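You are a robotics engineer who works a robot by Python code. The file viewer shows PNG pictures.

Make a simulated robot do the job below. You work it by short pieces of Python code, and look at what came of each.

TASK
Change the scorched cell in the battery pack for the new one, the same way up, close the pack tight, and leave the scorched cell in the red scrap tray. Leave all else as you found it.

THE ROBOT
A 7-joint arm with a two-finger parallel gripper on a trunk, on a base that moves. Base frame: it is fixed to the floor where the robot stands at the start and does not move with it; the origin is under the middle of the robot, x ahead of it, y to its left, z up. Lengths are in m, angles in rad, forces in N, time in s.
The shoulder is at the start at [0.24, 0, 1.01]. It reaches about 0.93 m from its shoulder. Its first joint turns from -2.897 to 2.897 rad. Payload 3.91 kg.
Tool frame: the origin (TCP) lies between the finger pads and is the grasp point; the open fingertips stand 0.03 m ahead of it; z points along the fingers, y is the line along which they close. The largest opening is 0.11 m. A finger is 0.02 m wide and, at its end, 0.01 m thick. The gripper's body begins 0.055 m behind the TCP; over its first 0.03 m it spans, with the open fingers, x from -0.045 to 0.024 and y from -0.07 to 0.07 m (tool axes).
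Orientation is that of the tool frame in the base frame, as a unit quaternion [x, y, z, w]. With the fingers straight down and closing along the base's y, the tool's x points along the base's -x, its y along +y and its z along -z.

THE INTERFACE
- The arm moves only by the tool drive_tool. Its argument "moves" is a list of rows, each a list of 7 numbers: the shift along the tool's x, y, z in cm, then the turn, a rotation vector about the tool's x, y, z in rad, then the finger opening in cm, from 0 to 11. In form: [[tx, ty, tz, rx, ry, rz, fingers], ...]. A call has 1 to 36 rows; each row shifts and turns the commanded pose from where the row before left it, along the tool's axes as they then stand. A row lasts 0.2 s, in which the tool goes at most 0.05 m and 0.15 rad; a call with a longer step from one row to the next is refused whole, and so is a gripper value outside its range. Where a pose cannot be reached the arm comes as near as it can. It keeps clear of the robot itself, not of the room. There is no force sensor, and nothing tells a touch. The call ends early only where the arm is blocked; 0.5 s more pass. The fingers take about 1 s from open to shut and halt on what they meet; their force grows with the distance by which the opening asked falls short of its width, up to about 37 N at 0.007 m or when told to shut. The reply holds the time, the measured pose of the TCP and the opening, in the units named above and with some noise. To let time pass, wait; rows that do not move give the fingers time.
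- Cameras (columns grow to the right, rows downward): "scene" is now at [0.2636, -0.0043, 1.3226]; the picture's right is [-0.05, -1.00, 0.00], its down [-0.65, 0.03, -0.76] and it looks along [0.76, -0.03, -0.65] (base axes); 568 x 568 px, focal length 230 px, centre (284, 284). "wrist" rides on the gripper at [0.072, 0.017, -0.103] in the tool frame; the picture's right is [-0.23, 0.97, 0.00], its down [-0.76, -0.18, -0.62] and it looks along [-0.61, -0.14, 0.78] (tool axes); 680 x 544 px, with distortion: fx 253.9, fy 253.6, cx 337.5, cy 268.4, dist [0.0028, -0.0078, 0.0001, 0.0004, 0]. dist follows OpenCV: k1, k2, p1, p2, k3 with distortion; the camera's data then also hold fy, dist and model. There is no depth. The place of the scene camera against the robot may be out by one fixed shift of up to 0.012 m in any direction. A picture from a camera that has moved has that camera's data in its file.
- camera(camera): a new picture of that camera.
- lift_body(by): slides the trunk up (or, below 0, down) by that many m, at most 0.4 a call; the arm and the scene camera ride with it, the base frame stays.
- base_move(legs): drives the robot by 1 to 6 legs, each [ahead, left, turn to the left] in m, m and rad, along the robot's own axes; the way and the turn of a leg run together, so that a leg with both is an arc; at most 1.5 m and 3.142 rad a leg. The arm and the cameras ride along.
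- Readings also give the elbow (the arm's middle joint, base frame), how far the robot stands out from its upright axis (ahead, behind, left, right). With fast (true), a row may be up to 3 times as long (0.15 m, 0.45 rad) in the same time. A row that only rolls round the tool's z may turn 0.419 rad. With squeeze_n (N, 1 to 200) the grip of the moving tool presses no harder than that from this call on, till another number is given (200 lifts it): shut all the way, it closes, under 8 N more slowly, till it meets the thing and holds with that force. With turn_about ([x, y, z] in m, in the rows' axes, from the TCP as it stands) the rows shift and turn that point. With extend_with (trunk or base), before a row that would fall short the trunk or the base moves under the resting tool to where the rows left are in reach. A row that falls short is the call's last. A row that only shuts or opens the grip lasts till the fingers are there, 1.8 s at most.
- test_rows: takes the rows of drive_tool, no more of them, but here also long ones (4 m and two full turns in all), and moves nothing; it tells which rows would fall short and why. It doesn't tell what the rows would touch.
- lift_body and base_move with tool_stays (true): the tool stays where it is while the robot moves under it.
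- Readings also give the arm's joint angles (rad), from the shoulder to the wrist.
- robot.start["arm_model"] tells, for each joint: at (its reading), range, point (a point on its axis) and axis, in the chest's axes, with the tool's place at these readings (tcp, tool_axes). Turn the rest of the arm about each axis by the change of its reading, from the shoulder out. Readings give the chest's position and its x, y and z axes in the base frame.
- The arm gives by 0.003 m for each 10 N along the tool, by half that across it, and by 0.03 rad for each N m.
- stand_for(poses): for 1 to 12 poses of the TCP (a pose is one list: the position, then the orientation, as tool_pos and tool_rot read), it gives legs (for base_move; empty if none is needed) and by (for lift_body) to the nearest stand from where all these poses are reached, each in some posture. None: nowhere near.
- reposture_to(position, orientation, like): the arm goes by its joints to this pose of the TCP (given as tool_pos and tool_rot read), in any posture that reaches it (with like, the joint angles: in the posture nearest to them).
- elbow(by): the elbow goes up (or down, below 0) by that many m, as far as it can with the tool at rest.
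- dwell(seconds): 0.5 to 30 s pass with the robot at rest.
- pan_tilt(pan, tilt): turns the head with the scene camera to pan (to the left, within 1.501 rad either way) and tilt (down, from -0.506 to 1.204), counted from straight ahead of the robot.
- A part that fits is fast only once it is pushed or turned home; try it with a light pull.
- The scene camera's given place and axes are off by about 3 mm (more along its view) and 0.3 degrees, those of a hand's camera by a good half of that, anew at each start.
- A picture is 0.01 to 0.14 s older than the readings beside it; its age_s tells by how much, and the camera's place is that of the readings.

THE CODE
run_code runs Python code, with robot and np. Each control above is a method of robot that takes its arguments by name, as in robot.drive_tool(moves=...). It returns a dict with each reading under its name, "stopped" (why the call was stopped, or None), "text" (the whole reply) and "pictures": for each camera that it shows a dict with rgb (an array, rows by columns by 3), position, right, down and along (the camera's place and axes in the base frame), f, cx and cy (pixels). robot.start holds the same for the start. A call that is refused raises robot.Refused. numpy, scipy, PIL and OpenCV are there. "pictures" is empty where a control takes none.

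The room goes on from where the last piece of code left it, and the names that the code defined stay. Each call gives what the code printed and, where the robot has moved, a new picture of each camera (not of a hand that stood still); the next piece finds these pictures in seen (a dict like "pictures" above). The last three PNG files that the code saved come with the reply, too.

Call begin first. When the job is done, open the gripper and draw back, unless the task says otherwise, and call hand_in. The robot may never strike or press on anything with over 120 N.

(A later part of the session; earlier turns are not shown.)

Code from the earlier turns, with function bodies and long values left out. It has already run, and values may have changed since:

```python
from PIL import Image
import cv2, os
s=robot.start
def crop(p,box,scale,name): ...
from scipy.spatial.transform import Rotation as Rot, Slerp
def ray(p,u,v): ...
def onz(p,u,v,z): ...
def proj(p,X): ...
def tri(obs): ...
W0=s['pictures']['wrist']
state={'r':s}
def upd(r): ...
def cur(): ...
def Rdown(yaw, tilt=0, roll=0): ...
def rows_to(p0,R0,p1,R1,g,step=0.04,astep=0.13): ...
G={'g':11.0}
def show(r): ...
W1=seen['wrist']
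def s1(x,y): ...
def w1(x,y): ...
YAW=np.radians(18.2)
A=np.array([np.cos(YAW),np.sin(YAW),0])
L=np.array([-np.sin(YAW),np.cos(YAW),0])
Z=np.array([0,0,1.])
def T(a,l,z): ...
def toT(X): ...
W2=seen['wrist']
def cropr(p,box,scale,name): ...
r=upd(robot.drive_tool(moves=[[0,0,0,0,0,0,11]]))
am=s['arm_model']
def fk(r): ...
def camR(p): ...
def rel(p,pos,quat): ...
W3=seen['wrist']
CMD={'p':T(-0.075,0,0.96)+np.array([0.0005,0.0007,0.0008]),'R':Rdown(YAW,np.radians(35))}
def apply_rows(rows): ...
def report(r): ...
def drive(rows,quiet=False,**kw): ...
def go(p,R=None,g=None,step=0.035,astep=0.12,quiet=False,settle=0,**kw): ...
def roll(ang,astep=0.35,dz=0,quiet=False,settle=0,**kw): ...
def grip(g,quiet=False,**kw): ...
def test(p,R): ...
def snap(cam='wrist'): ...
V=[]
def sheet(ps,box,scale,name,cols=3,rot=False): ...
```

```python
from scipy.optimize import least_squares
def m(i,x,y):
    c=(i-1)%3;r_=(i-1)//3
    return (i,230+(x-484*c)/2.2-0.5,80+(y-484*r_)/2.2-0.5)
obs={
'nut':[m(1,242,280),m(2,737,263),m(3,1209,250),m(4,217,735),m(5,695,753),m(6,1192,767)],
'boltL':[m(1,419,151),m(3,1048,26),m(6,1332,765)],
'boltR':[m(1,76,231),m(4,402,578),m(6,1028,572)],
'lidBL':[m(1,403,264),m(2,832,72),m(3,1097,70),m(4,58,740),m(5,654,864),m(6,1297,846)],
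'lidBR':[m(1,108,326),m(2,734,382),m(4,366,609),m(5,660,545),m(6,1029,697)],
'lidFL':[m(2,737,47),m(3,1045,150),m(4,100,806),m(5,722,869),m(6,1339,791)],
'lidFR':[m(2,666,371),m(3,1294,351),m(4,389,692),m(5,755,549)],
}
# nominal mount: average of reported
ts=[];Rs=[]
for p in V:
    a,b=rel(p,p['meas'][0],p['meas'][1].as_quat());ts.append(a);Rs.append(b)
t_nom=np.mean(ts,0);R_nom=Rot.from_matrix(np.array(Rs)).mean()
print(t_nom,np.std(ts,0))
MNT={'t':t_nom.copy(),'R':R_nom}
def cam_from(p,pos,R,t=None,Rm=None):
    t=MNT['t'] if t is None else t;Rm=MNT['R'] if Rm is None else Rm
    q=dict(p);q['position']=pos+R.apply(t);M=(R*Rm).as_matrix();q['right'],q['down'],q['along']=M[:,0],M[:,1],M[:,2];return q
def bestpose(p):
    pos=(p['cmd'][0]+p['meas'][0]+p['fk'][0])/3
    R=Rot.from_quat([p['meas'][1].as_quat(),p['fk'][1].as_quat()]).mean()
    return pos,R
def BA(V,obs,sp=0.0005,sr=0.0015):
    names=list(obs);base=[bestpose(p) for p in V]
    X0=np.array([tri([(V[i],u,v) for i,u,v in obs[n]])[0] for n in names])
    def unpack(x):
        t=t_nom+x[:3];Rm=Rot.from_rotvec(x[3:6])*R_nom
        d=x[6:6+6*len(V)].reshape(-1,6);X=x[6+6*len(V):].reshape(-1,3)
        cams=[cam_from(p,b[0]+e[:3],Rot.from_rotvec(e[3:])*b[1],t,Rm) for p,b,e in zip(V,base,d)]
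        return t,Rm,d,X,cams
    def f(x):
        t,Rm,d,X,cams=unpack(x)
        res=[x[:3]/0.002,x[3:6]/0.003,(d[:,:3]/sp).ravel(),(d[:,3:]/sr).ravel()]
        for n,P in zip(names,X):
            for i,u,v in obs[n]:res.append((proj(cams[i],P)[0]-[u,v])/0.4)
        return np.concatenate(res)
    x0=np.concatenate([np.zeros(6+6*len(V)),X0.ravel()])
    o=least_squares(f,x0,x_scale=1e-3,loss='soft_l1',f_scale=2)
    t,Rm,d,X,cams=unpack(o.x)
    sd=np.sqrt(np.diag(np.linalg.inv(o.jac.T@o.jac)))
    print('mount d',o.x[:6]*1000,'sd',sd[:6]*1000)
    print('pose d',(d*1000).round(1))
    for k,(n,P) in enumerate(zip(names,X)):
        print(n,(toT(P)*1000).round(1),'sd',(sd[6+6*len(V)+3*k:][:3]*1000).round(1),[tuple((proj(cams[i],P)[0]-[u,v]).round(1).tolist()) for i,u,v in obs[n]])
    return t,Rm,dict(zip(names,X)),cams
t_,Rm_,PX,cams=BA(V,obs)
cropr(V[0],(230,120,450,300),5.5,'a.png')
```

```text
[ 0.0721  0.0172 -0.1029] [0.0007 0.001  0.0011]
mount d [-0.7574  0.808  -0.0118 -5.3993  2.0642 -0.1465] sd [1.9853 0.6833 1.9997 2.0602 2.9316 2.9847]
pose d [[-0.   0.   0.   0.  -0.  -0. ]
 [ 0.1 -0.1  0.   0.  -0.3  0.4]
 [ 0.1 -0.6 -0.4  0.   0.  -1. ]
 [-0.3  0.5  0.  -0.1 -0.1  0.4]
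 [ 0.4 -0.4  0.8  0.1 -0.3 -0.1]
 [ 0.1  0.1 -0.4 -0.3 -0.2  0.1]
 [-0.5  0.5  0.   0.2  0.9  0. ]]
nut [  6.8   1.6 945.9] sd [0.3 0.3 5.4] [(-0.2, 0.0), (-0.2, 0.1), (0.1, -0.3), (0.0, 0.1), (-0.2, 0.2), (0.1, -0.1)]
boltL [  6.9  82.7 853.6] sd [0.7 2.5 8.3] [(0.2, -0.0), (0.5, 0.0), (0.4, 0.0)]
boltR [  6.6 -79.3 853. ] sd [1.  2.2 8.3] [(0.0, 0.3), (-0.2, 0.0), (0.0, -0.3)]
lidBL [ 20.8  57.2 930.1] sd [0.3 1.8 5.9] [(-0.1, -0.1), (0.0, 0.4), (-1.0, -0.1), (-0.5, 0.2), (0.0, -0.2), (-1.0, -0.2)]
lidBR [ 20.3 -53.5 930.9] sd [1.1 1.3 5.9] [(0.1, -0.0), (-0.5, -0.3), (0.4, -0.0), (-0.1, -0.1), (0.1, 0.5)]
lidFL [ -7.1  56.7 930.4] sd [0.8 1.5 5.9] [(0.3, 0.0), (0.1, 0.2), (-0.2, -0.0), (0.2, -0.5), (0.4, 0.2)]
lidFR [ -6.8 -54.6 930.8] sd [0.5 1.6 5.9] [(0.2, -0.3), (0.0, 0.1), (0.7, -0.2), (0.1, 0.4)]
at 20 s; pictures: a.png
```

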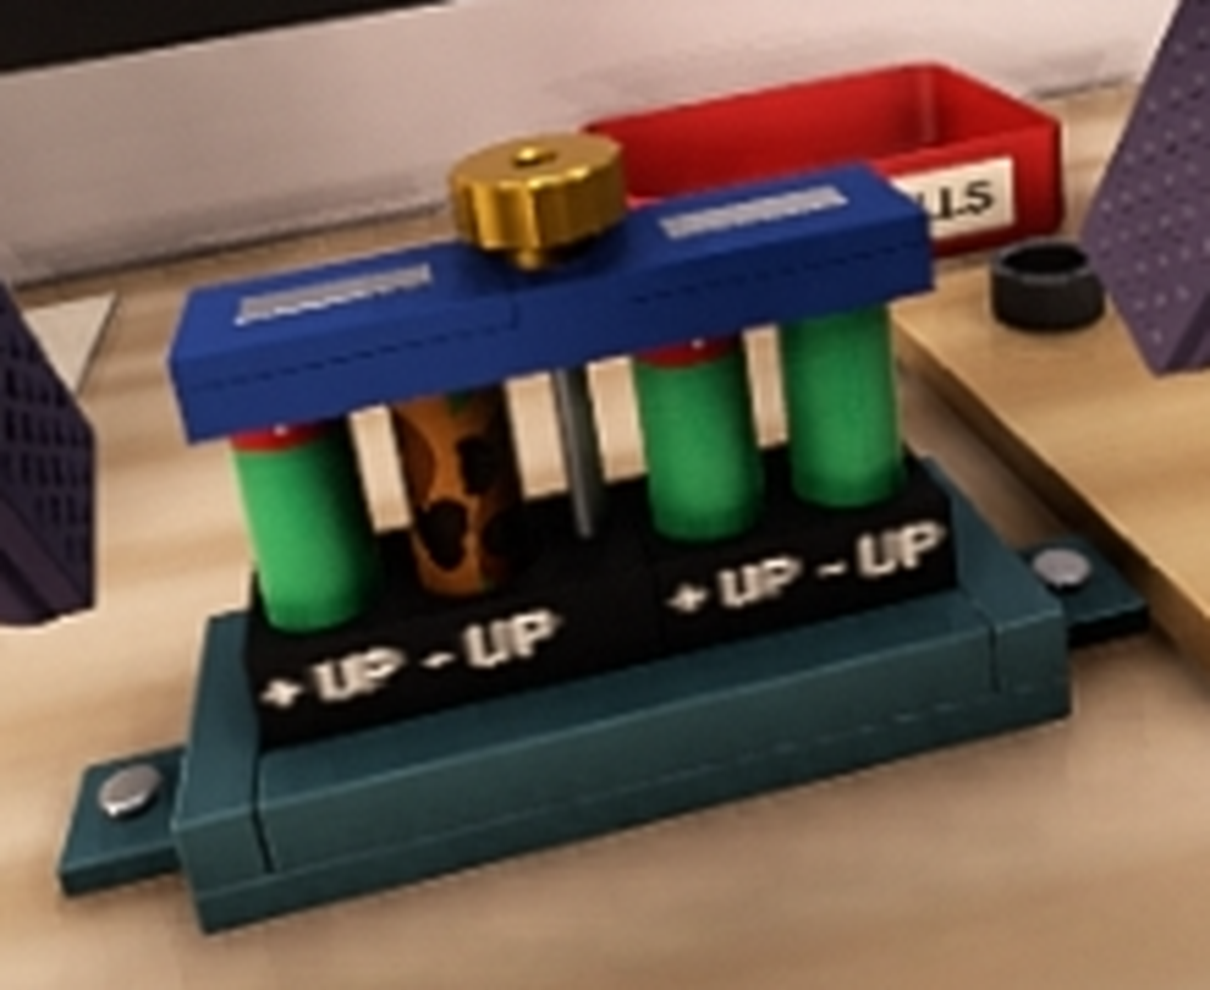

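```python
roll(-3.5,quiet=True)
go(T(0.0,-0.10,1.03),Rdown(YAW-0.9));V.append(snap())   #7
go(T(0.07,-0.16,1.03),Rdown(YAW));V.append(snap())   #8
go(T(0.15,-0.05,1.03),Rdown(YAW));V.append(snap())   #9
for i,n in zip((7,8,9),'abc'):
    crop(V[i],(100,0,600,300),2.8,n+'.png')
```

```text
t 24.4 cmdT [   0. -100. 1030.] meas-cmd(T) mm [0.3 0.8 0.2] fk [-0.   0.5 -0.5] deg [ 0.04 -0.25 -0.1 ] open 0.11 q [0.953, 1.876, -1.349, 1.325, -1.319, 1.845, -2.115] 
t 26.6 cmdT [  70. -160. 1030.] meas-cmd(T) mm [-18.2  15.2   0.2] fk [-17.6  14.6  -0.9] deg [  0.15  -0.21 -13.04] open 0.11 q [0.742, 1.824, -1.312, 0.918, -1.515, 1.92, -3.014] 
t 28.1 cmdT [ 150.  -50. 1030.] meas-cmd(T) mm [-37.3 -42.9   0.2] fk [-37.1 -43.6  -1.3] deg [  0.17  -0.32 -13.04] open 0.11 q [0.515, 1.855, -1.398, 0.696, -1.511, 1.892, -3.018]
at 29 s; pictures: scene, wrist, a.png, b.png, c.png
```

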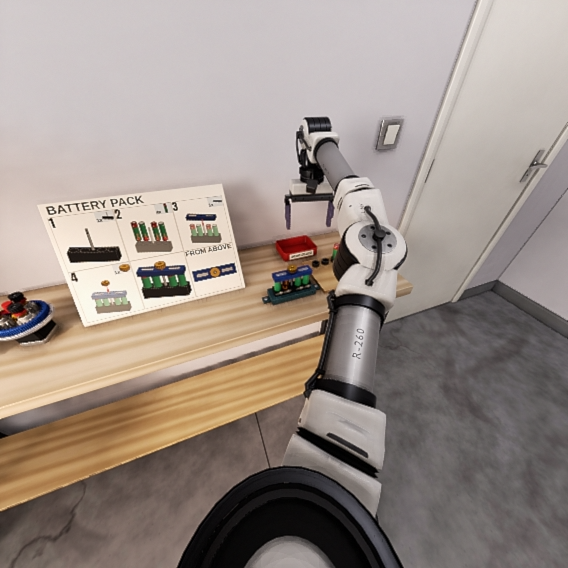

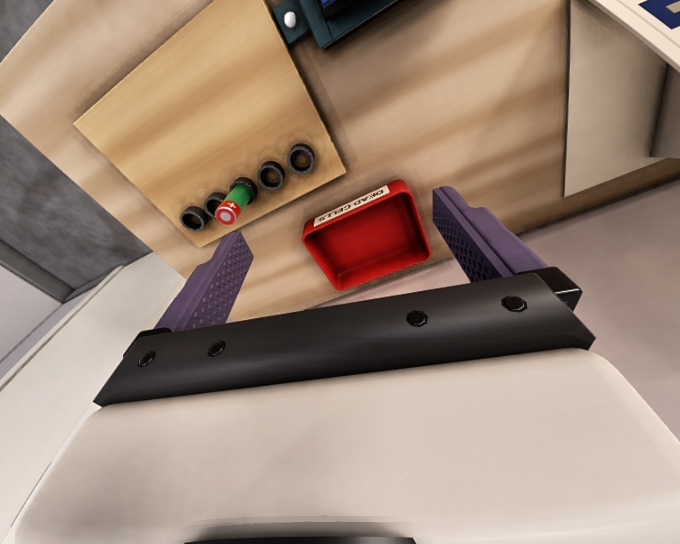

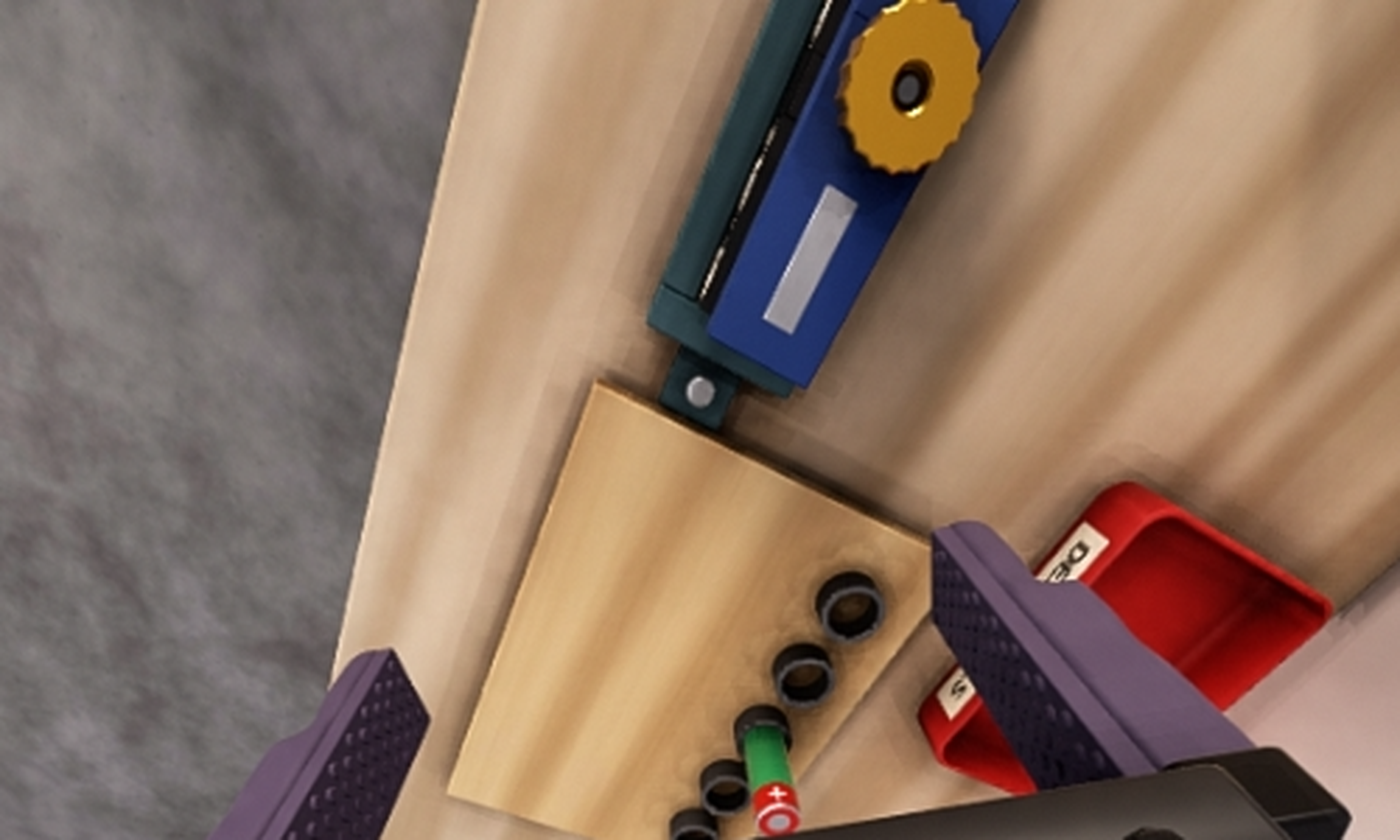

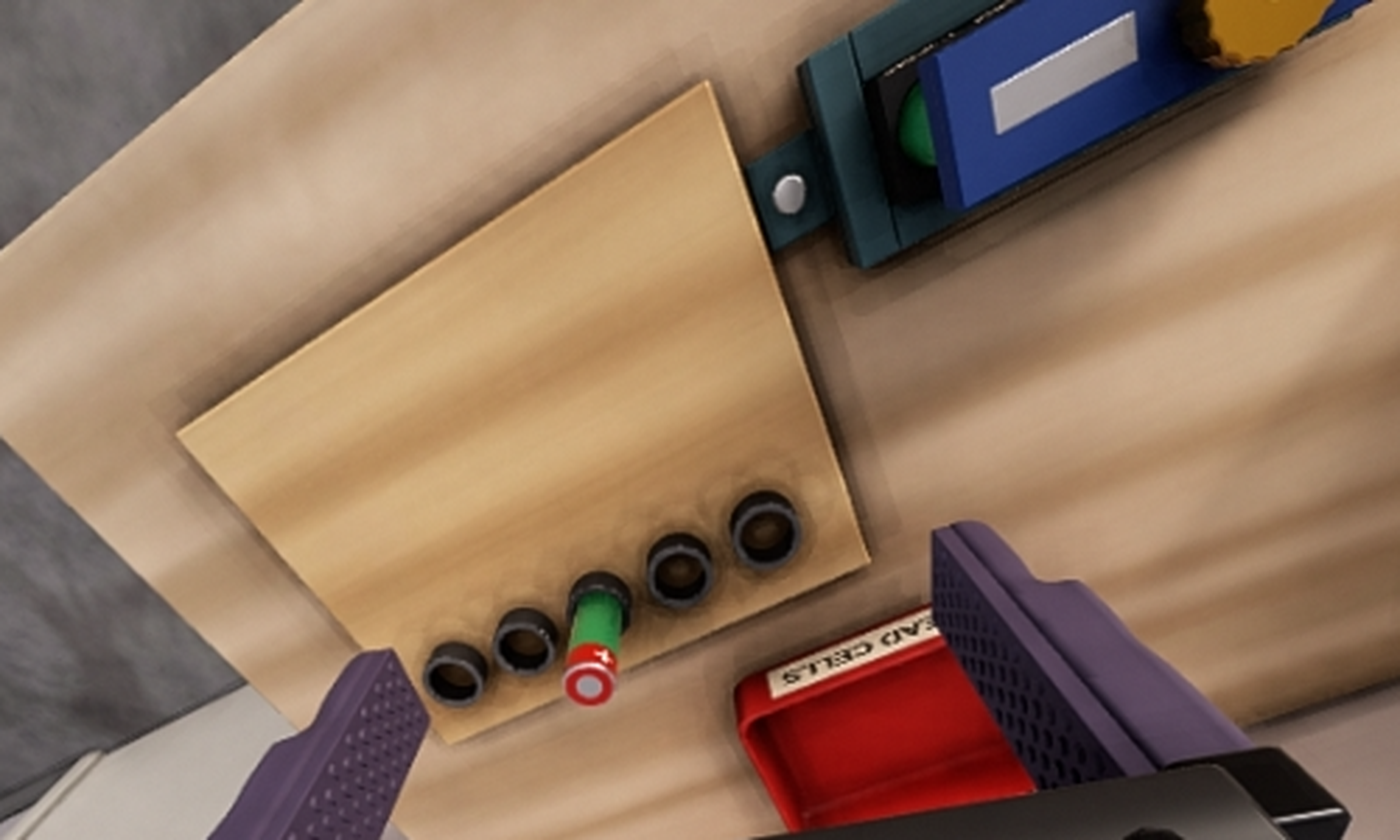

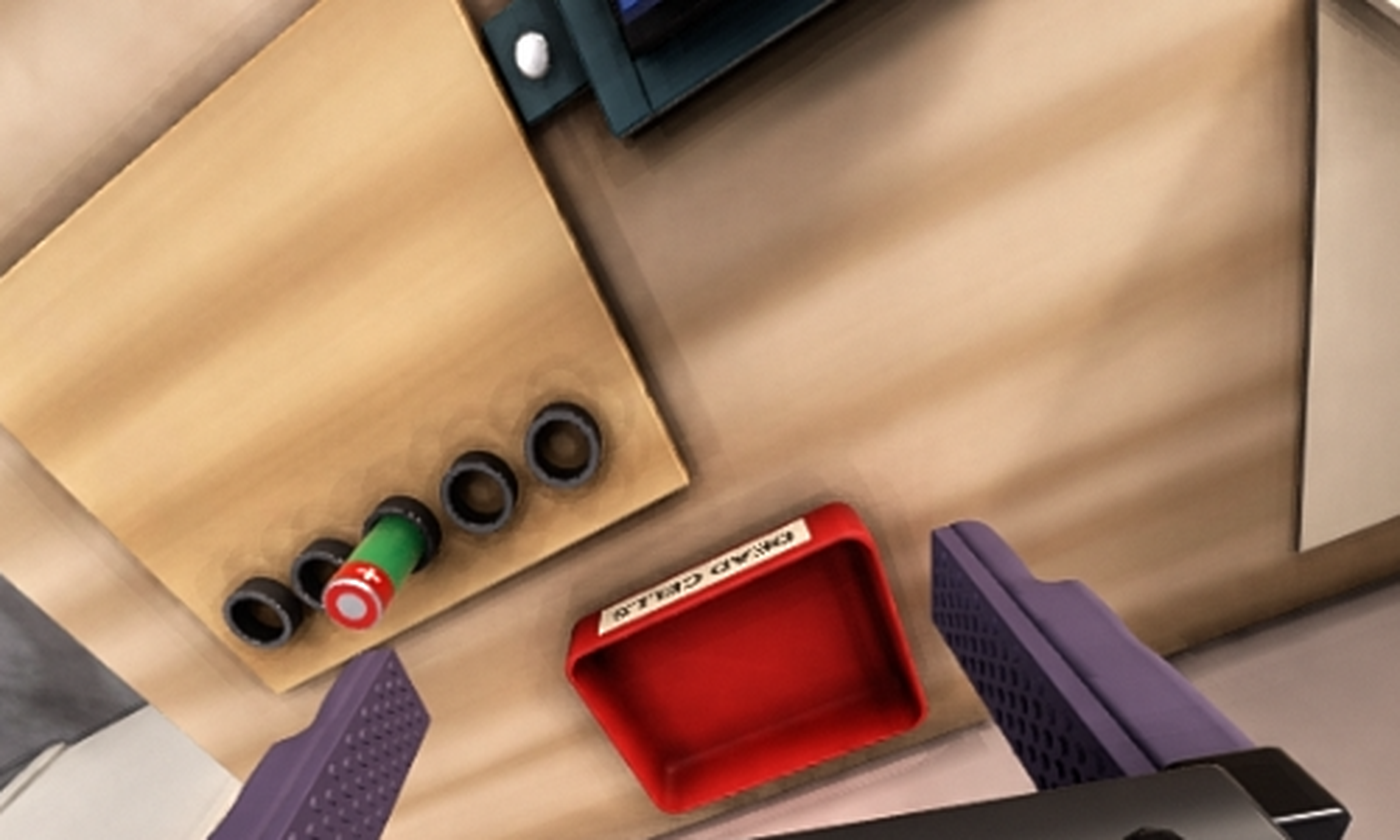

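```python
def resync():
    p,R=cur();pf,Rf=fk(state['r'])
    CMD['p']=(p+pf)/2;CMD['R']=Rot.from_quat([R.as_quat(),Rf.as_quat()]).mean()
def drive(rows,quiet=False,tol=(0.006,2.5),**kw):
    for i in range(0,len(rows),36):
        r=upd(robot.drive_tool(moves=rows[i:i+36],**kw))
        apply_rows(rows[i:i+36])
        p2,R2=cur()
        bad=np.linalg.norm(p2-CMD['p'])>tol[0] or np.degrees((R2*CMD['R'].inv()).magnitude())>tol[1]
        if r['stopped'] or bad or 'short' in r['text']:
            report(r);print(r['text'])
            if r['stopped'] or 'short' in r['text']: resync()
            raise RuntimeError('stopped/short: '+str(r['stopped']))
    if not quiet: report(r)
    return r
resync()
for i in (8,9): V[i]['cmd']=((V[i]['meas'][0]+V[i]['fk'][0])/2,V[i]['meas'][1])
def v0(x,y): return (0,450-x/5.5-0.5,300-y/5.5-0.5)
def c(i,x,y): return (i,100+x/2.8-0.5,y/2.8-0.5)
obs['nut']+=[v0(532,156),c(7,912,88)]
obs['boltL']+=[v0(130,789)]
obs['boltR']+=[v0(1061,567),c(7,700,391),c(8,790,193),c(9,533,54)]
obs['lidFL']+=[v0(168,360)]
obs['lidBL']+=[v0(191,291)]
obs['lidBR']+=[v0(868,163),c(7,805,389),c(8,963,209)]
obs['lidFR']+=[v0(929,211),c(7,707,330),c(8,936,56)]
obs['cell']=[c(7,778,819),c(8,589,686),c(9,352,604),(6,39.5,162.5)]
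obs['ring1']=[c(7,851,612),c(8,766,536),c(9,563,450),v0(1048,259)]
obs['ring2']=[c(7,804,681),c(8,680,576),c(9,478,497)]
obs['ring4']=[c(8,525,646),c(7,727,792)]
obs['ring5']=[c(8,455,680),c(9,258,617)]
obs['brdFL']=[c(7,596,381),c(8,707,81)]
obs['brdFR']=[c(7,447,793),c(8,177,433)]
obs['brdBL']=[c(8,871,564),c(9,689,484)]
obs['brdBR']=[c(8,447,745),c(9,279,693)]
t_,Rm_,PX,cams=BA(V,obs)
```

```text
mount d [-0.8471  0.6091 -0.633  -5.5658 -1.2027  1.1526] sd [0.4379 0.4051 1.2427 1.6581 1.7041 2.1002]
pose d [[ 0.  -0.1 -0.2 -0.1  0.5  0.5]
 [ 0.2 -0.1  0.1  0.  -0.4  0.2]
 [ 0.2 -0.6 -0.4  0.2  0.  -1.7]
 [-0.4  0.5 -0.2  0.  -0.   0.2]
 [ 0.4 -0.4  1.   0.2  0.1 -0.4]
 [ 0.1  0.  -0.1 -0.4 -0.1 -0.4]
 [-0.4  0.5  0.2  0.4  0.8 -0.1]
 [-0.3  0.1  0.2 -0.2 -0.4  0.6]
 [ 0.3  0.  -0.2  0.  -0.7  0.4]
 [-0.2  0.1 -0.  -0.3  0.2  0.2]]
nut [  6.8   1.6 948.6] sd [0.2 0.2 1.1] [(-0.0, 0.1), (-0.1, 0.3), (0.4, -0.2), (0.1, -0.1), (-0.3, 0.3), (0.2, 0.0), (-0.3, -0.0), (-0.4, -0.4)]
boltL [  7.   81.5 858.1] sd [0.4 0.4 1.1] [(0.1, -0.0), (0.6, 0.0), (0.3, -0.1), (0.3, 0.0)]
boltR [  6.3 -77.9 858. ] sd [0.3 0.3 1.1] [(0.1, 0.3), (-0.3, 0.3), (0.2, -0.1), (-0.2, 0.1), (-0.2, -0.1), (-0.2, 0.3), (0.0, 0.0)]
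lidBL [ 20.7  56.5 933.3] sd [0.3 0.3 1.1] [(-0.0, -0.0), (0.1, 0.6), (-0.8, -0.1), (-0.4, 0.3), (-0.0, -0.1), (-1.0, -0.2), (0.2, -0.2)]
lidBR [ 20.2 -53.4 933.3] sd [0.3 0.3 1.1] [(-0.1, -0.2), (-0.5, -0.2), (0.9, -0.7), (-0.3, -0.8), (-0.2, 0.1), (0.9, 0.0), (-0.0, -0.7), (0.6, -0.4)]
lidFL [ -6.9  56.2 933.5] sd [0.3 0.3 1. ] [(0.3, -0.0), (-0.0, 0.2), (-0.3, 0.0), (0.2, -0.4), (0.6, 0.3), (-0.5, -0.1)]
lidFR [ -7.2 -53.6 933.3] sd [0.3 0.3 1.1] [(-0.1, -1.0), (-0.4, -0.1), (0.2, 0.3), (0.5, 1.3), (-0.1, 0.2), (0.8, 2.2), (-0.5, 0.3)]
cell [  96.3 -193.9  926.9] sd [0.9 0.7 1.5] [(-0.2, 0.2), (0.1, -0.2), (0.1, 0.1), (-0.0, 0.0)]
ring1 [  96.3 -122.3  874.9] sd [0.6 0.4 1.3] [(0.1, 0.4), (0.2, 0.1), (-0.2, -0.3), (0.1, -0.3)]
ring2 [  96.5 -158.2  874.5] sd [0.9 0.6 2. ] [(0.1, -0.0), (-0.1, 0.1), (0.0, -0.1)]
ring4 [  95.6 -228.2  875.6] sd [2.  1.4 3.3] [(0.1, 0.2), (-0.2, -0.1)]
ring5 [  95.1 -262.6  877.9] sd [1.4 1.5 2.5] [(-0.0, 0.0), (0.0, -0.0)]
brdFL [-27.7 -90.2 859. ] sd [0.4 0.4 2. ] [(0.1, 0.0), (-0.0, -0.0)]
brdFR [ -26.9 -293.3  867.2] sd [1.  2.8 3.8] [(0.1, 0.0), (-0.1, -0.0)]
brdBL [130.  -89.6 864.5] sd [1.1 0.6 2.6] [(-0.0, 0.1), (0.0, -0.1)]
brdBR [ 131.8 -299.8  858.5] sd [2.1 2.  3.1] [(0.1, -0.3), (-0.1, 0.3)]
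at 29 s; pictures: none, as the robot has not moved
```

```python
MNT['t'],MNT['R']=t_,Rm_
go(T(-0.11,0.03,1.05),Rdown(YAW-np.pi/2))
r=upd(robot.lift_body(by=0.07));print(r['text'])
r=upd(robot.base_move(legs=[[0.13,0,0]]));print(r['text'])
r=upd(robot.pan_tilt(pan=-0.15,tilt=0.9))
r=upd(robot.dwell(seconds=1));resync();report(r)
```

```text
t 31.4 cmdT [-110.   30. 1050.] meas-cmd(T) mm [-1.4 -0.3  0. ] fk [-1.  -0.1  1.2] deg [-0.18 -0.44  0.51] open 0.11 q [1.196, 1.969, -1.171, 1.899, -1.063, 1.785, -1.056] 
t: 32.8
tool_pos: [0.6462, -0.054, 1.1202]
tool_rot: [0.581, 0.814, 0.0, 0.002]
opening: 0.11
joint angles: [1.192, 1.958, -1.169, 1.901, -1.068, 1.792, -1.054]
elbow: [0.3886, -0.2947, 1.2306]
trunk travel left (down, up): [-0.595, 0.087]
robot x, y, heading: [-0.0008, -0.0004, -0.0]
stands out: [0.716, 0.34, 0.34, 0.366]
chest position: [0.1405, -0.0002, 1.0807]
chest axes: [[1.0, 0.0, -0.0002], [0.0, 1.0, 0.0], [0.0002, 0.0, 1.0]]
head pan, tilt: [-0.045, 0.709]
t: 34.4
tool_pos: [0.7799, -0.0567, 1.1207]
tool_rot: [0.585, 0.811, -0.001, 0.0]
opening: 0.11
joint angles: [1.189, 1.96, -1.171, 1.894, -1.065, 1.794, -1.049]
elbow: [0.5267, -0.2955, 1.2299]
trunk travel left (down, up): [-0.595, 0.088]
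robot x, y, heading: [0.136, 0.0022, 0.0]
stands out: [0.717, 0.34, 0.34, 0.365]
chest position: [0.2742, 0.0006, 1.079]
chest axes: [[1.0, -0.0023, -0.0004], [0.0023, 1.0, 0.0], [0.0004, 0.0, 1.0]]
head pan, tilt: [-0.045, 0.709]
t 36.5 cmdT [  15.8  -14.3 1120.3] meas-cmd(T) mm [-0.7 -0.9  0.8] fk [ 0.7  0.9 -0.8] deg [-0.04  0.02  0.08] open 0.11 q [1.189, 1.96, -1.171, 1.894, -1.065, 1.796, -1.049]
at 37 s; pictures: scene, wrist
```

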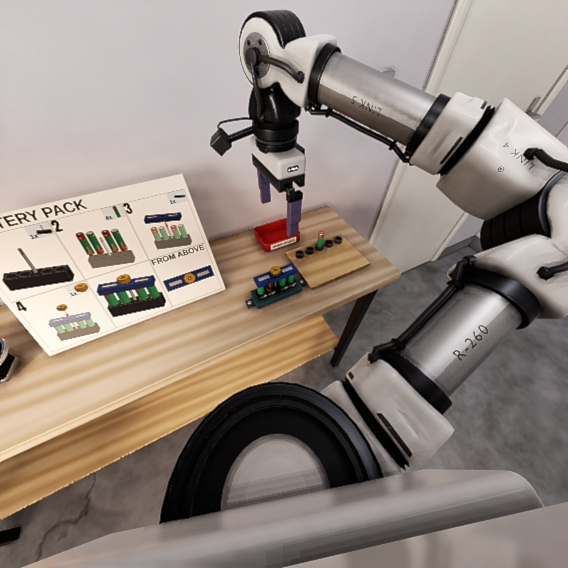

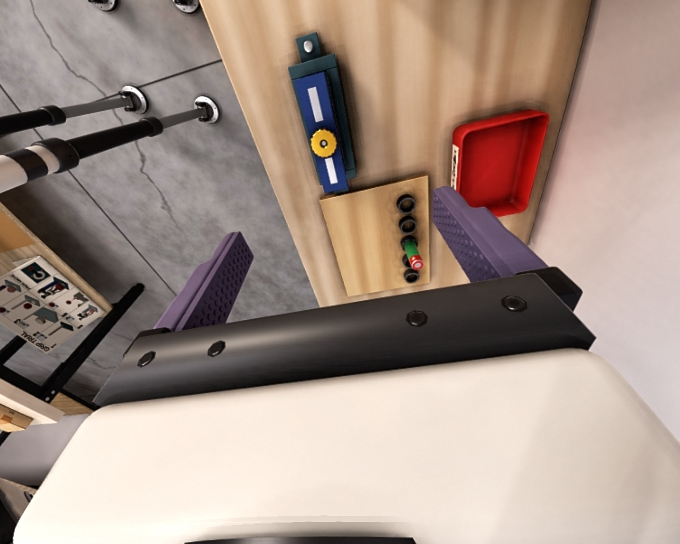

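```python
go(T(0.0068,0.0015,1.0),Rdown(YAW-np.pi/2),settle=2)
F=[snap()]
for g in (7,4,2.0):
    grip(g);F.append(snap())
from PIL import ImageDraw
def bestcam(p): return cam_from(p,*bestpose(p))
def toolcam(p): return cam_from(p,np.zeros(3),Rot.identity())
def overlay(p,box,scale,name=None,pts=(),lines=(),rot=False,r=2,grid=0):
    im=Image.fromarray(p['rgb']).crop(box);im=im.resize((int(im.width*scale),int(im.height*scale)),Image.BICUBIC)
    d=ImageDraw.Draw(im)
    f=lambda q:((q[0]+0.5-box[0])*scale,(q[1]+0.5-box[1])*scale)
    for ln in lines:
        col='cyan'
        if isinstance(ln,tuple): ln,col=ln
        d.line([f(q) for q in ln],fill=col,width=1)
    for q in pts:
        x,y=f(q);d.line([(x-3*r,y),(x+3*r,y)],fill='magenta');d.line([(x,y-3*r),(x,y+3*r)],fill='magenta')
    if rot: im=im.rotate(180)
    if name: im.save(name)
    return im
def tile(ims,name,cols=2):
    w,h=ims[0].size;n=len(ims);o=Image.new('RGB',(w*min(cols,n),h*((n+cols-1)//cols)))
    for i,im in enumerate(ims):o.paste(im,(w*(i%cols),h*(i//cols)))
    o.save(name)
def fingerlines(p):
    tc=toolcam(p);o=p['open']/2
    return [proj(tc,np.array([[0.01,sg*o,0.0],[0.01,sg*o,0.03],[-0.01,sg*o,0.03],[-0.01,sg*o,0.0]])) for sg in (1,-1)]
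def circ(c,r,n=40,ax=(0,0,1)):
    ax=np.array(ax,float);ax/=np.linalg.norm(ax);u=np.cross(ax,[0.3,0.9,0.1]);u/=np.linalg.norm(u);v=np.cross(ax,u)
    th=np.linspace(0,2*np.pi,n+1);return np.array(c)+r*(np.outer(np.cos(th),u)+np.outer(np.sin(th),v))
ims=[overlay(p,(220,150,470,290),3,lines=fingerlines(p)+[proj(bestcam(p),circ(PX['nut'],0.0125))],pts=proj(bestcam(p),PX['nut'])) for p in F]
tile(ims,'a.png')
```

```text
t 37.8 cmdT [   6.8    1.5 1000. ] meas-cmd(T) mm [-0.8  1.1  2. ] fk [ 0.6  1.3 -0.4] deg [-0.25  0.04  0.19] open 0.11 q [1.208, 1.824, -1.356, 2.117, -1.246, 1.621, -0.948] 
t 39.3 cmdT [   6.8    1.5 1000. ] meas-cmd(T) mm [-0.9  0.8  2.3] fk [0.4 1.  0.1] deg [-0.09  0.07  0.19] open 0.0701 q [1.21, 1.824, -1.354, 2.117, -1.244, 1.621, -0.949] 
t 40.8 cmdT [   6.8    1.5 1000. ] meas-cmd(T) mm [-0.8  0.7  2.3] fk [0.4 1.  0.1] deg [-0.09  0.07  0.19] open 0.0401 q [1.21, 1.824, -1.354, 2.117, -1.244, 1.621, -0.949] 
t 42.1 cmdT [   6.8    1.5 1000. ] meas-cmd(T) mm [-0.8  0.7  2.3] fk [0.4 1.  0.1] deg [-0.09  0.07  0.19] open 0.0198 q [1.21, 1.824, -1.354, 2.117, -1.244, 1.621, -0.949]
at 43 s; pictures: scene, wrist, a.png
```

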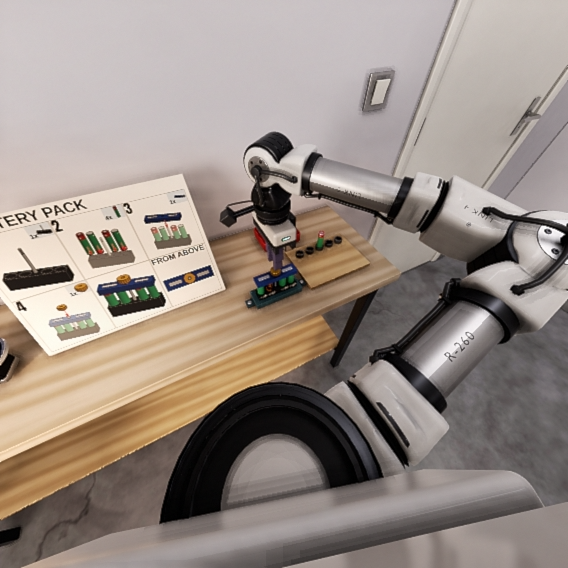

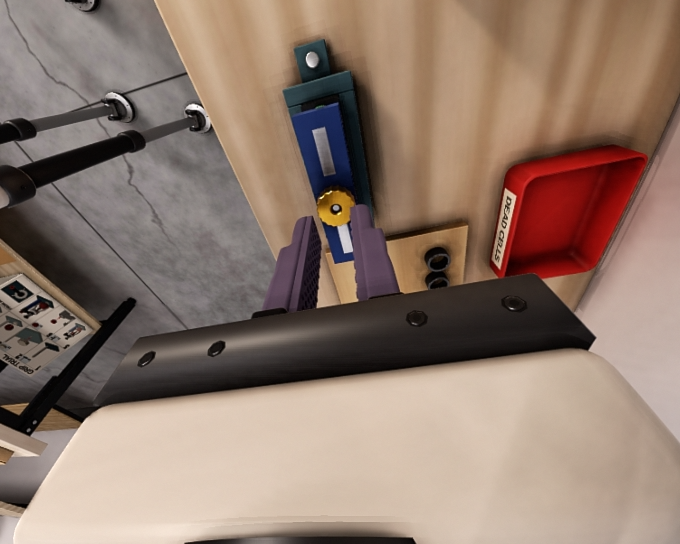

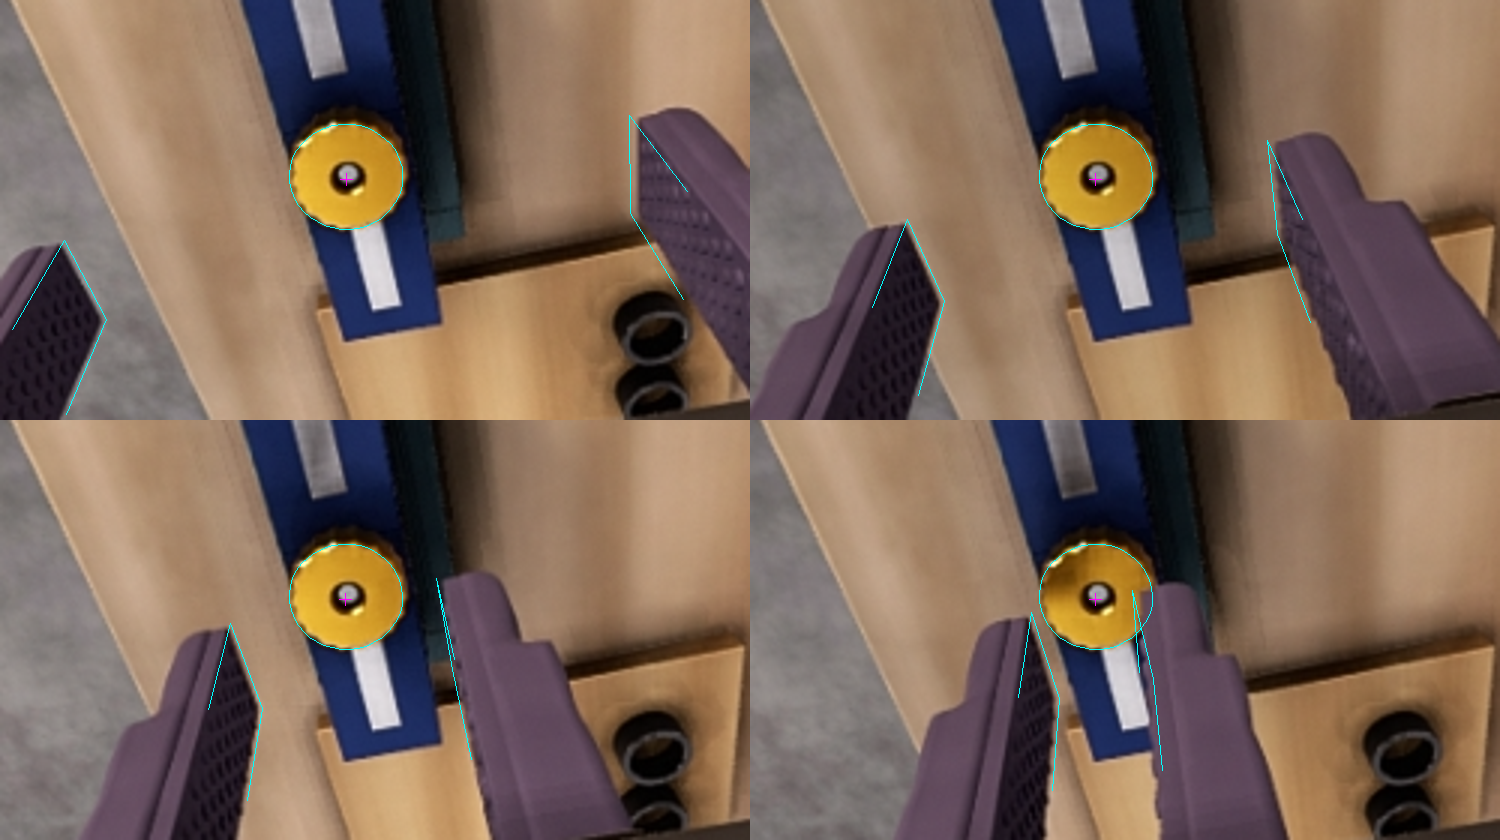

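```python
CMD['p']=CMD['p']+(-0.0001*A+0.0007*L+0.0008*Z)
NUT=np.array([0.0068,0.0015])
grip(4.2,quiet=True)
go(T(*NUT,0.995),quiet=True)
roll(np.pi+0.6,settle=1)
p1=snap()
go(T(*NUT,0.9675),step=0.01,settle=2)
p2=snap()
ims=[overlay(p,(260,170,420,290),4.5,lines=[proj(bestcam(p),circ(PX['nut'],0.0128))],pts=proj(bestcam(p),PX['nut'])) for p in (p1,p2)]
tile(ims,'a.png')
for p in (p1,p2): print(proj(toolcam(p),[0,0,p['cmd'][0][2]-0.9486]),proj(bestcam(p),PX['nut']))
```

```text
t 46.5 cmdT [  6.8   1.5 995. ] meas-cmd(T) mm [-0.6  0.5 -0.8] fk [ 1.5  0.1 -2.2] deg [-0.21 -0.3  -0.24] open 0.0419 q [1.232, 1.948, -1.438, 2.122, -1.187, 1.484, 2.754] 
t 48.1 cmdT [  6.8   1.5 967.5] meas-cmd(T) mm [ 0.2  0.3 -1.7] fk [ 1.9  2.2 -2.1] deg [-0.05 -0.32  0.08] open 0.0419 q [1.22, 1.922, -1.497, 2.147, -1.239, 1.44, 2.766] 
[[334.3457 212.6789]] [[334.9304 212.4094]]
[[334.1616 234.8845]] [[334.4457 234.5448]]
at 49 s; pictures: scene, wrist, a.png
```

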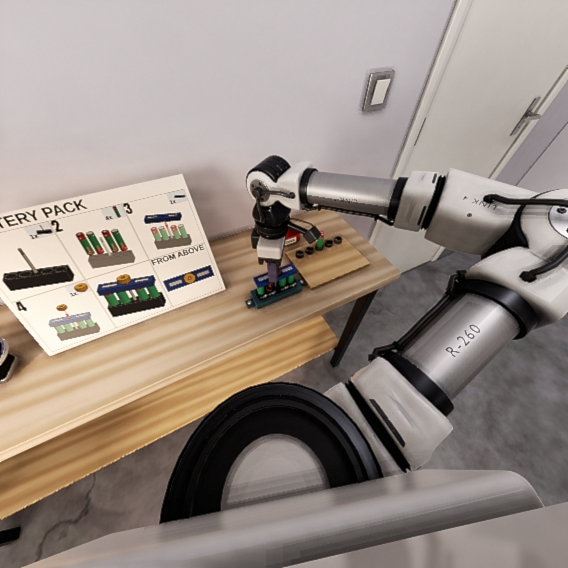

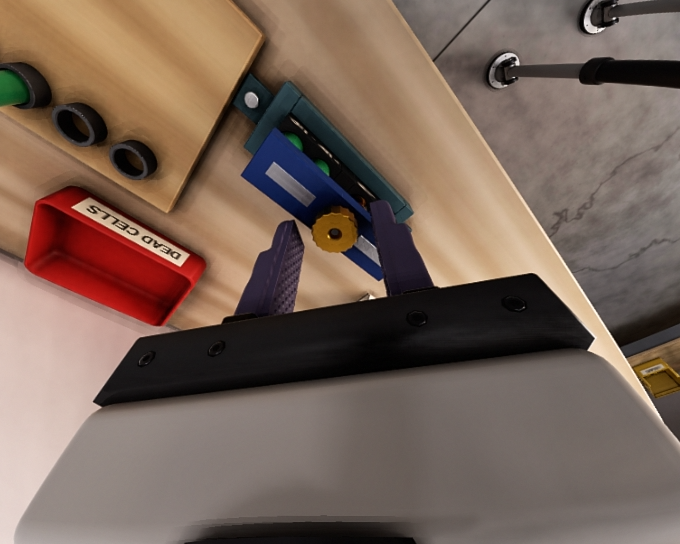

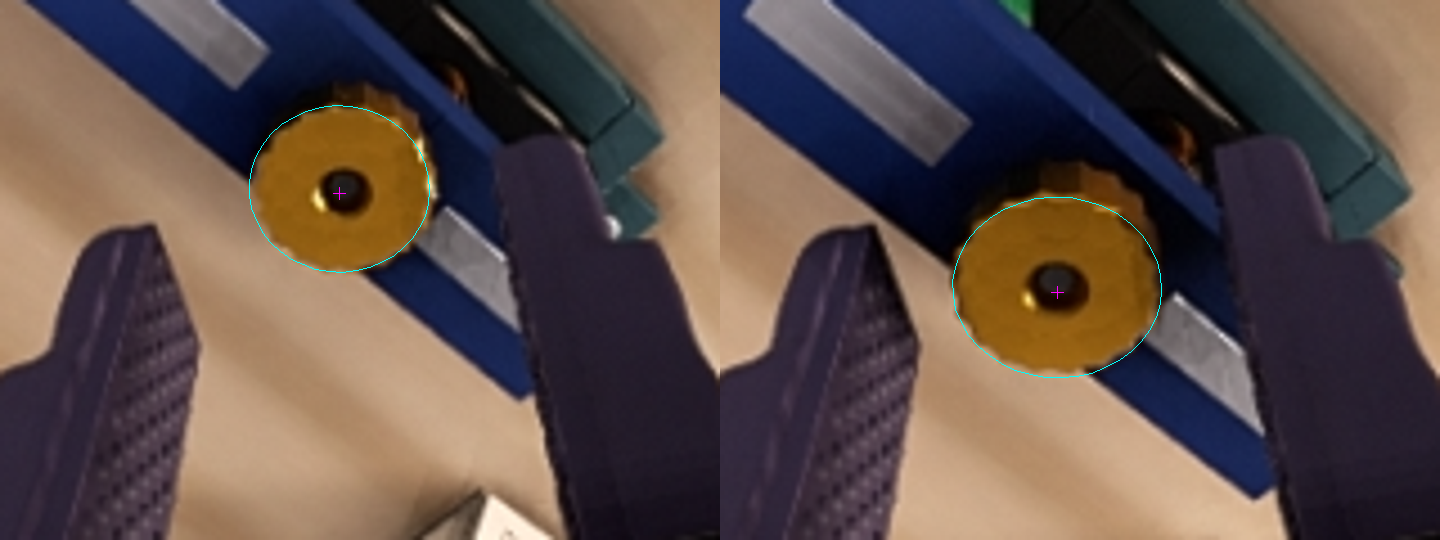

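```python
grip(0)
N0=snap()
roll(-1.0,astep=0.15,dz=-0.0002,settle=1)
N1=snap()
def lidlines(p,dz=0):
    cm=bestcam(p);return [proj(cm,np.array([PX[k]+dz*Z for k in ('lidBL','lidBR','lidFR','lidFL','lidBL')]))]
ims=[overlay(p,(230,110,430,290),3.6,lines=lidlines(p),pts=proj(bestcam(p),PX['nut'])) for p in (N0,N1)]
tile(ims,'a.png')
```

```text
t 49.6 cmdT [  6.8   1.5 967.5] meas-cmd(T) mm [ 0.2  0.1 -1.5] fk [ 1.8  1.6 -1.8] deg [-0.05 -0.32  0.08] open 0.0238 q [1.222, 1.922, -1.496, 2.147, -1.239, 1.44, 2.766] 
t 51.9 cmdT [  6.8   1.5 967.7] meas-cmd(T) mm [ 0.4  1.5 -1.1] fk [ 0.9  1.6 -1.8] deg [-0.05 -0.1  -0.04] open 0.0238 q [1.211, 1.81, -1.436, 2.147, -1.299, 1.55, 1.799]
at 52 s; pictures: scene, wrist, a.png
```

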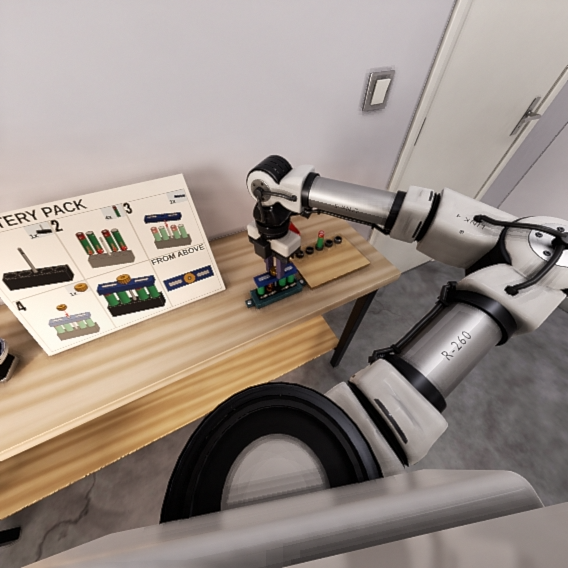

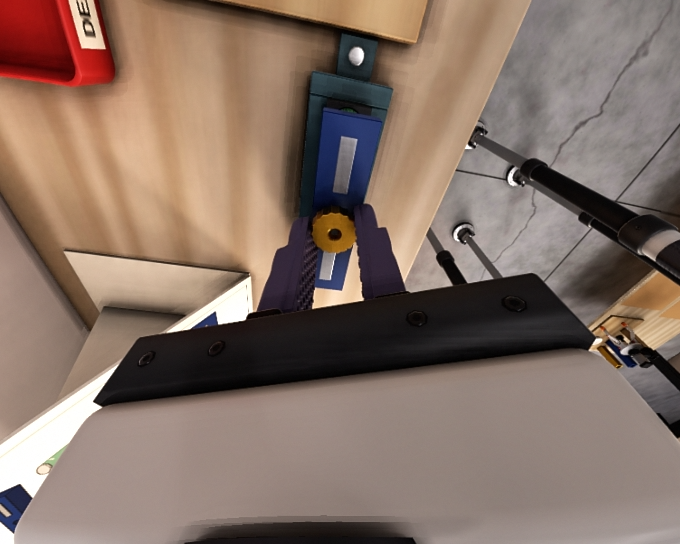

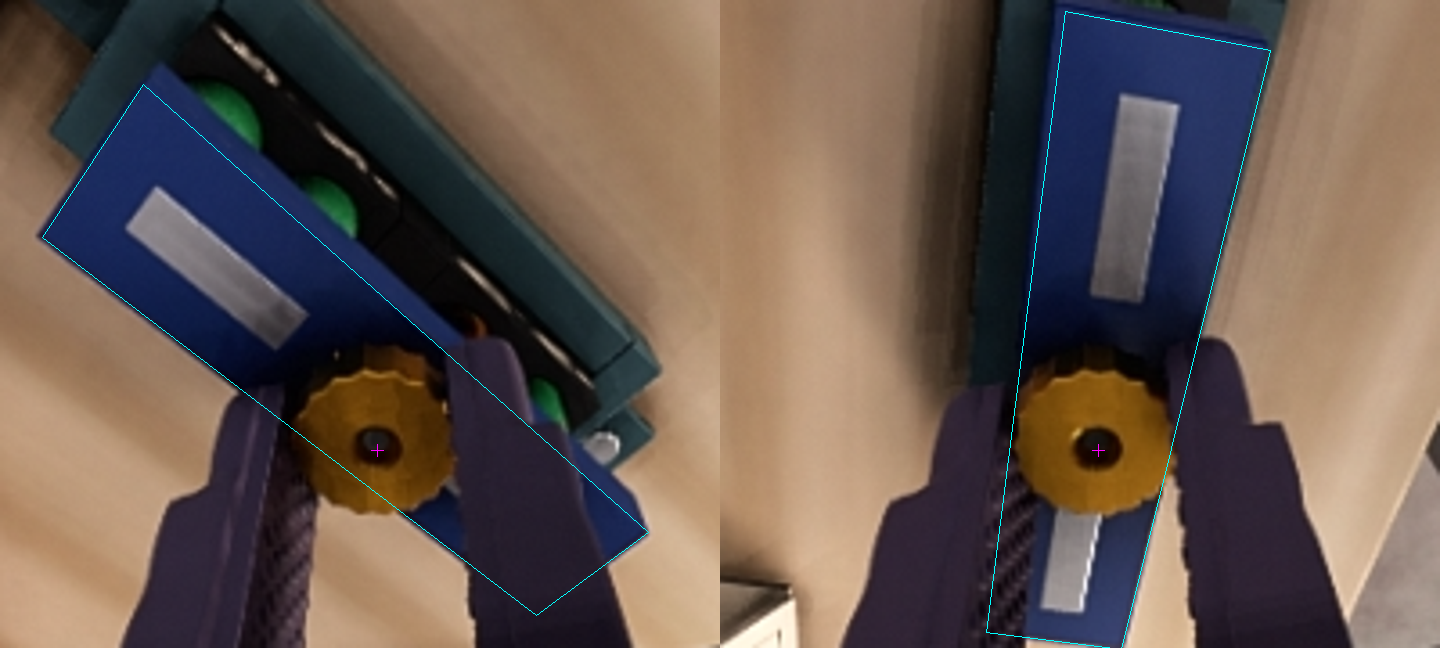

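```python
TURN=-1.0
roll(-4.5,astep=0.25,dz=-0.001,settle=1);TURN-=4.5
N2=snap()
ims=[overlay(p,(230,110,430,290),3.6,lines=lidlines(p),pts=proj(bestcam(p),PX['nut'])) for p in (N0,N2)]
tile(ims,'a.png')
```

```text
t 56.4 cmdT [  6.8   1.5 968.7] meas-cmd(T) mm [ 0.4 -0.6 -0.9] fk [ 0.3 -0.3 -0.7] deg [ 0.17 -0.19  0.12] open 0.0238 q [1.178, 1.621, -1.335, 2.145, -1.398, 1.737, -2.665]
at 57 s; pictures: scene, wrist, a.png
```

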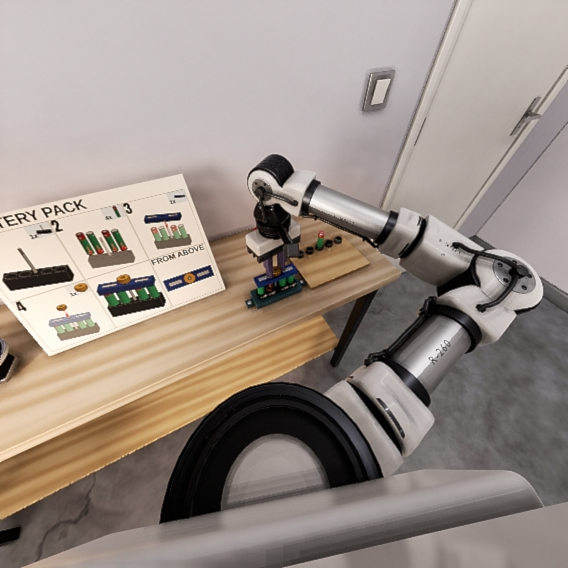

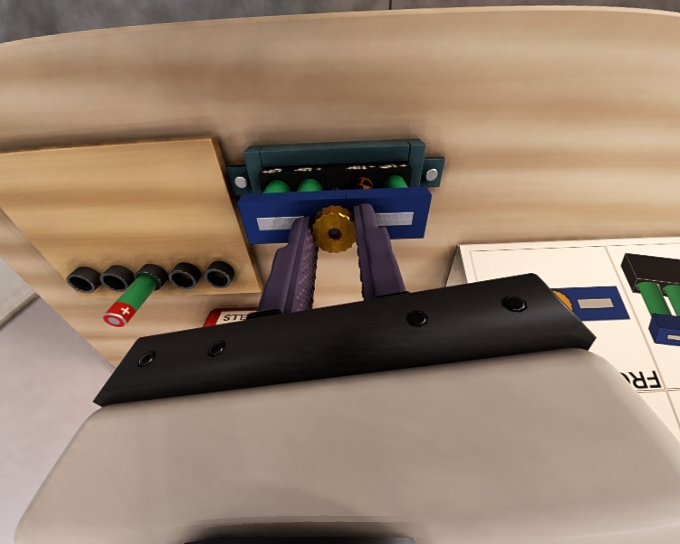

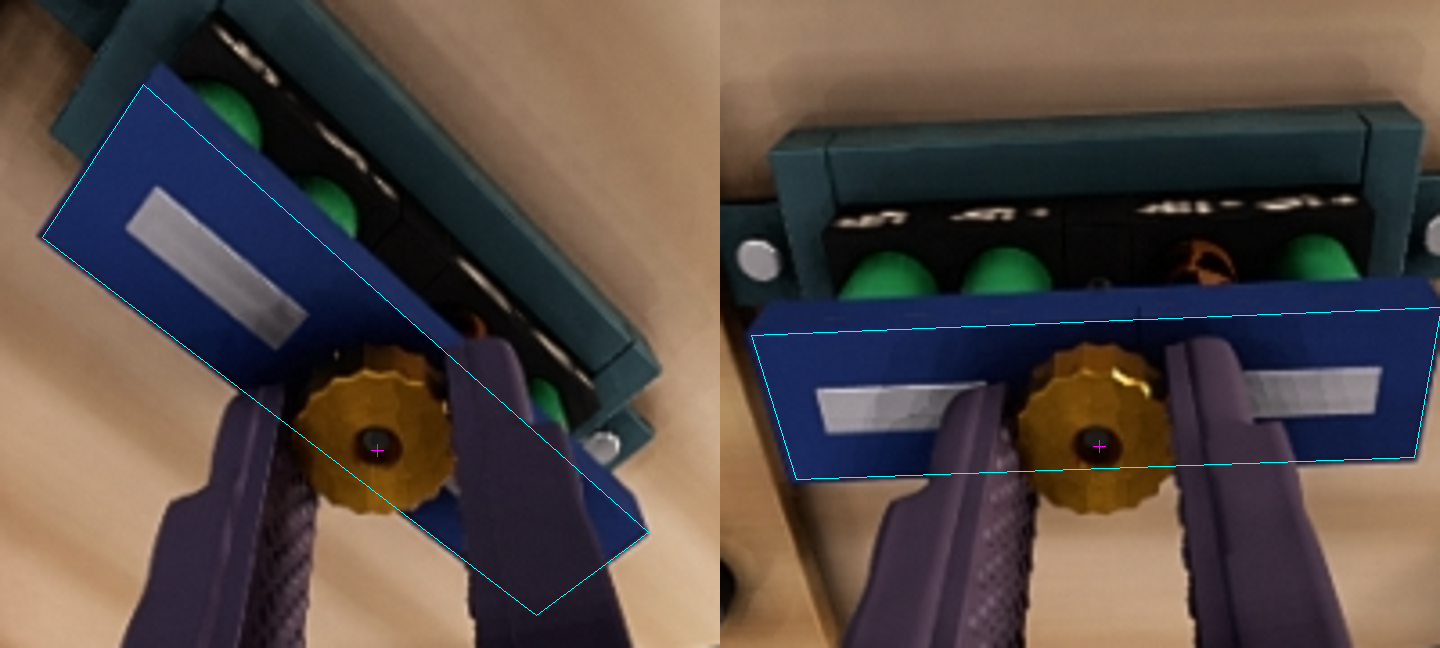

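```python
def shift(pa,pb,box,m=12):
    a=cv2.cvtColor(pa['rgb'],cv2.COLOR_RGB2GRAY).astype(np.float32);b=cv2.cvtColor(pb['rgb'],cv2.COLOR_RGB2GRAY).astype(np.float32)
    x0,y0,x1,y1=box
    res=cv2.matchTemplate(b[y0-m:y1+m,x0-m:x1+m],a[y0:y1,x0:x1],cv2.TM_CCOEFF_NORMED)
    _,mx,_,(i,j)=cv2.minMaxLoc(res)
    def sub(l,c_,r): return 0.5*(l-r)/(l-2*c_+r)
    dx=sub(*res[j,i-1:i+2]) if 0<i<2*m else 0;dy=sub(*res[j-1:j+2,i]) if 0<j<2*m else 0
    return np.round([i-m+dx,j-m+dy,mx],2)
def up(d,step=0.002,**kw): return go(CMD['p']+d*Z,step=step,**kw)
def pulltest(d=0.003):
    a=snap();up(d,quiet=True,settle=1);b=snap()
    exp=proj(cam_from(a,a['cmd'][0]+d*Z,a['cmd'][1]),PX['boltR'])[0]-proj(cam_from(a,*a['cmd']),PX['boltR'])[0]
    u,v=proj(bestcam(a),PX['boltR'])[0].astype(int)
    print('pull: bolt shift',shift(a,b,(u-9,v-9,u+9,v+9)),'if free',exp.round(2),'lid',shift(a,b,(245,208,285,246)),'nut',shift(a,b,(320,218,350,256)),'dz meas/fk',round((b['meas'][0]-a['meas'][0])[2]*1e3,1),round((b['fk'][0]-a['fk'][0])[2]*1e3,1))
    return a,b
a,b=pulltest();up(-0.003,quiet=True)
def stroke(ang=5.5,rise=0.001):
    global TURN
    grip(3.8,quiet=True)
    roll(ang,astep=0.4,quiet=True,settle=1)
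    o=snap()
    grip(0,quiet=True)
    roll(-ang,astep=0.3,dz=-rise,settle=1);TURN-=ang
    return o
O=[p2]
O.append(stroke())
print('nut rel to first',shift(O[0],O[-1],(320,218,350,256)),'lid',shift(O[0],O[-1],(255,150,315,210)))
a,b=pulltest();up(-0.003,quiet=True)
tile([overlay(p,(260,170,420,290),4.5,lines=[proj(bestcam(p),circ(PX['nut'],0.0128))]) for p in (O[0],O[-1],a,b)],'a.png')
```

```text
pull: bolt shift [ 0.43 -0.84  0.97] if free [ 1.02 -1.25] lid [0.09 0.02 1.  ] nut [0.03 0.04 0.99] dz meas/fk 2.1 2.2
t 69.1 cmdT [  6.8   1.5 969.7] meas-cmd(T) mm [ 0.9 -0.4 -0.8] fk [ 0.6 -1.5 -0. ] deg [0.19 0.17 0.12] open 0.0246 q [1.185, 1.648, -1.356, 2.145, -1.386, 1.707, -2.67] 
nut rel to first [0.6  0.35 0.95] lid [0.71 1.19 0.99]
pull: bolt shift [ 0.41 -0.78  0.96] if free [ 1.02 -1.24] lid [0.19 0.03 1.  ] nut [0.03 0.08 1.  ] dz meas/fk 3.5 1.4
at 71 s; pictures: scene, wrist, a.png
```

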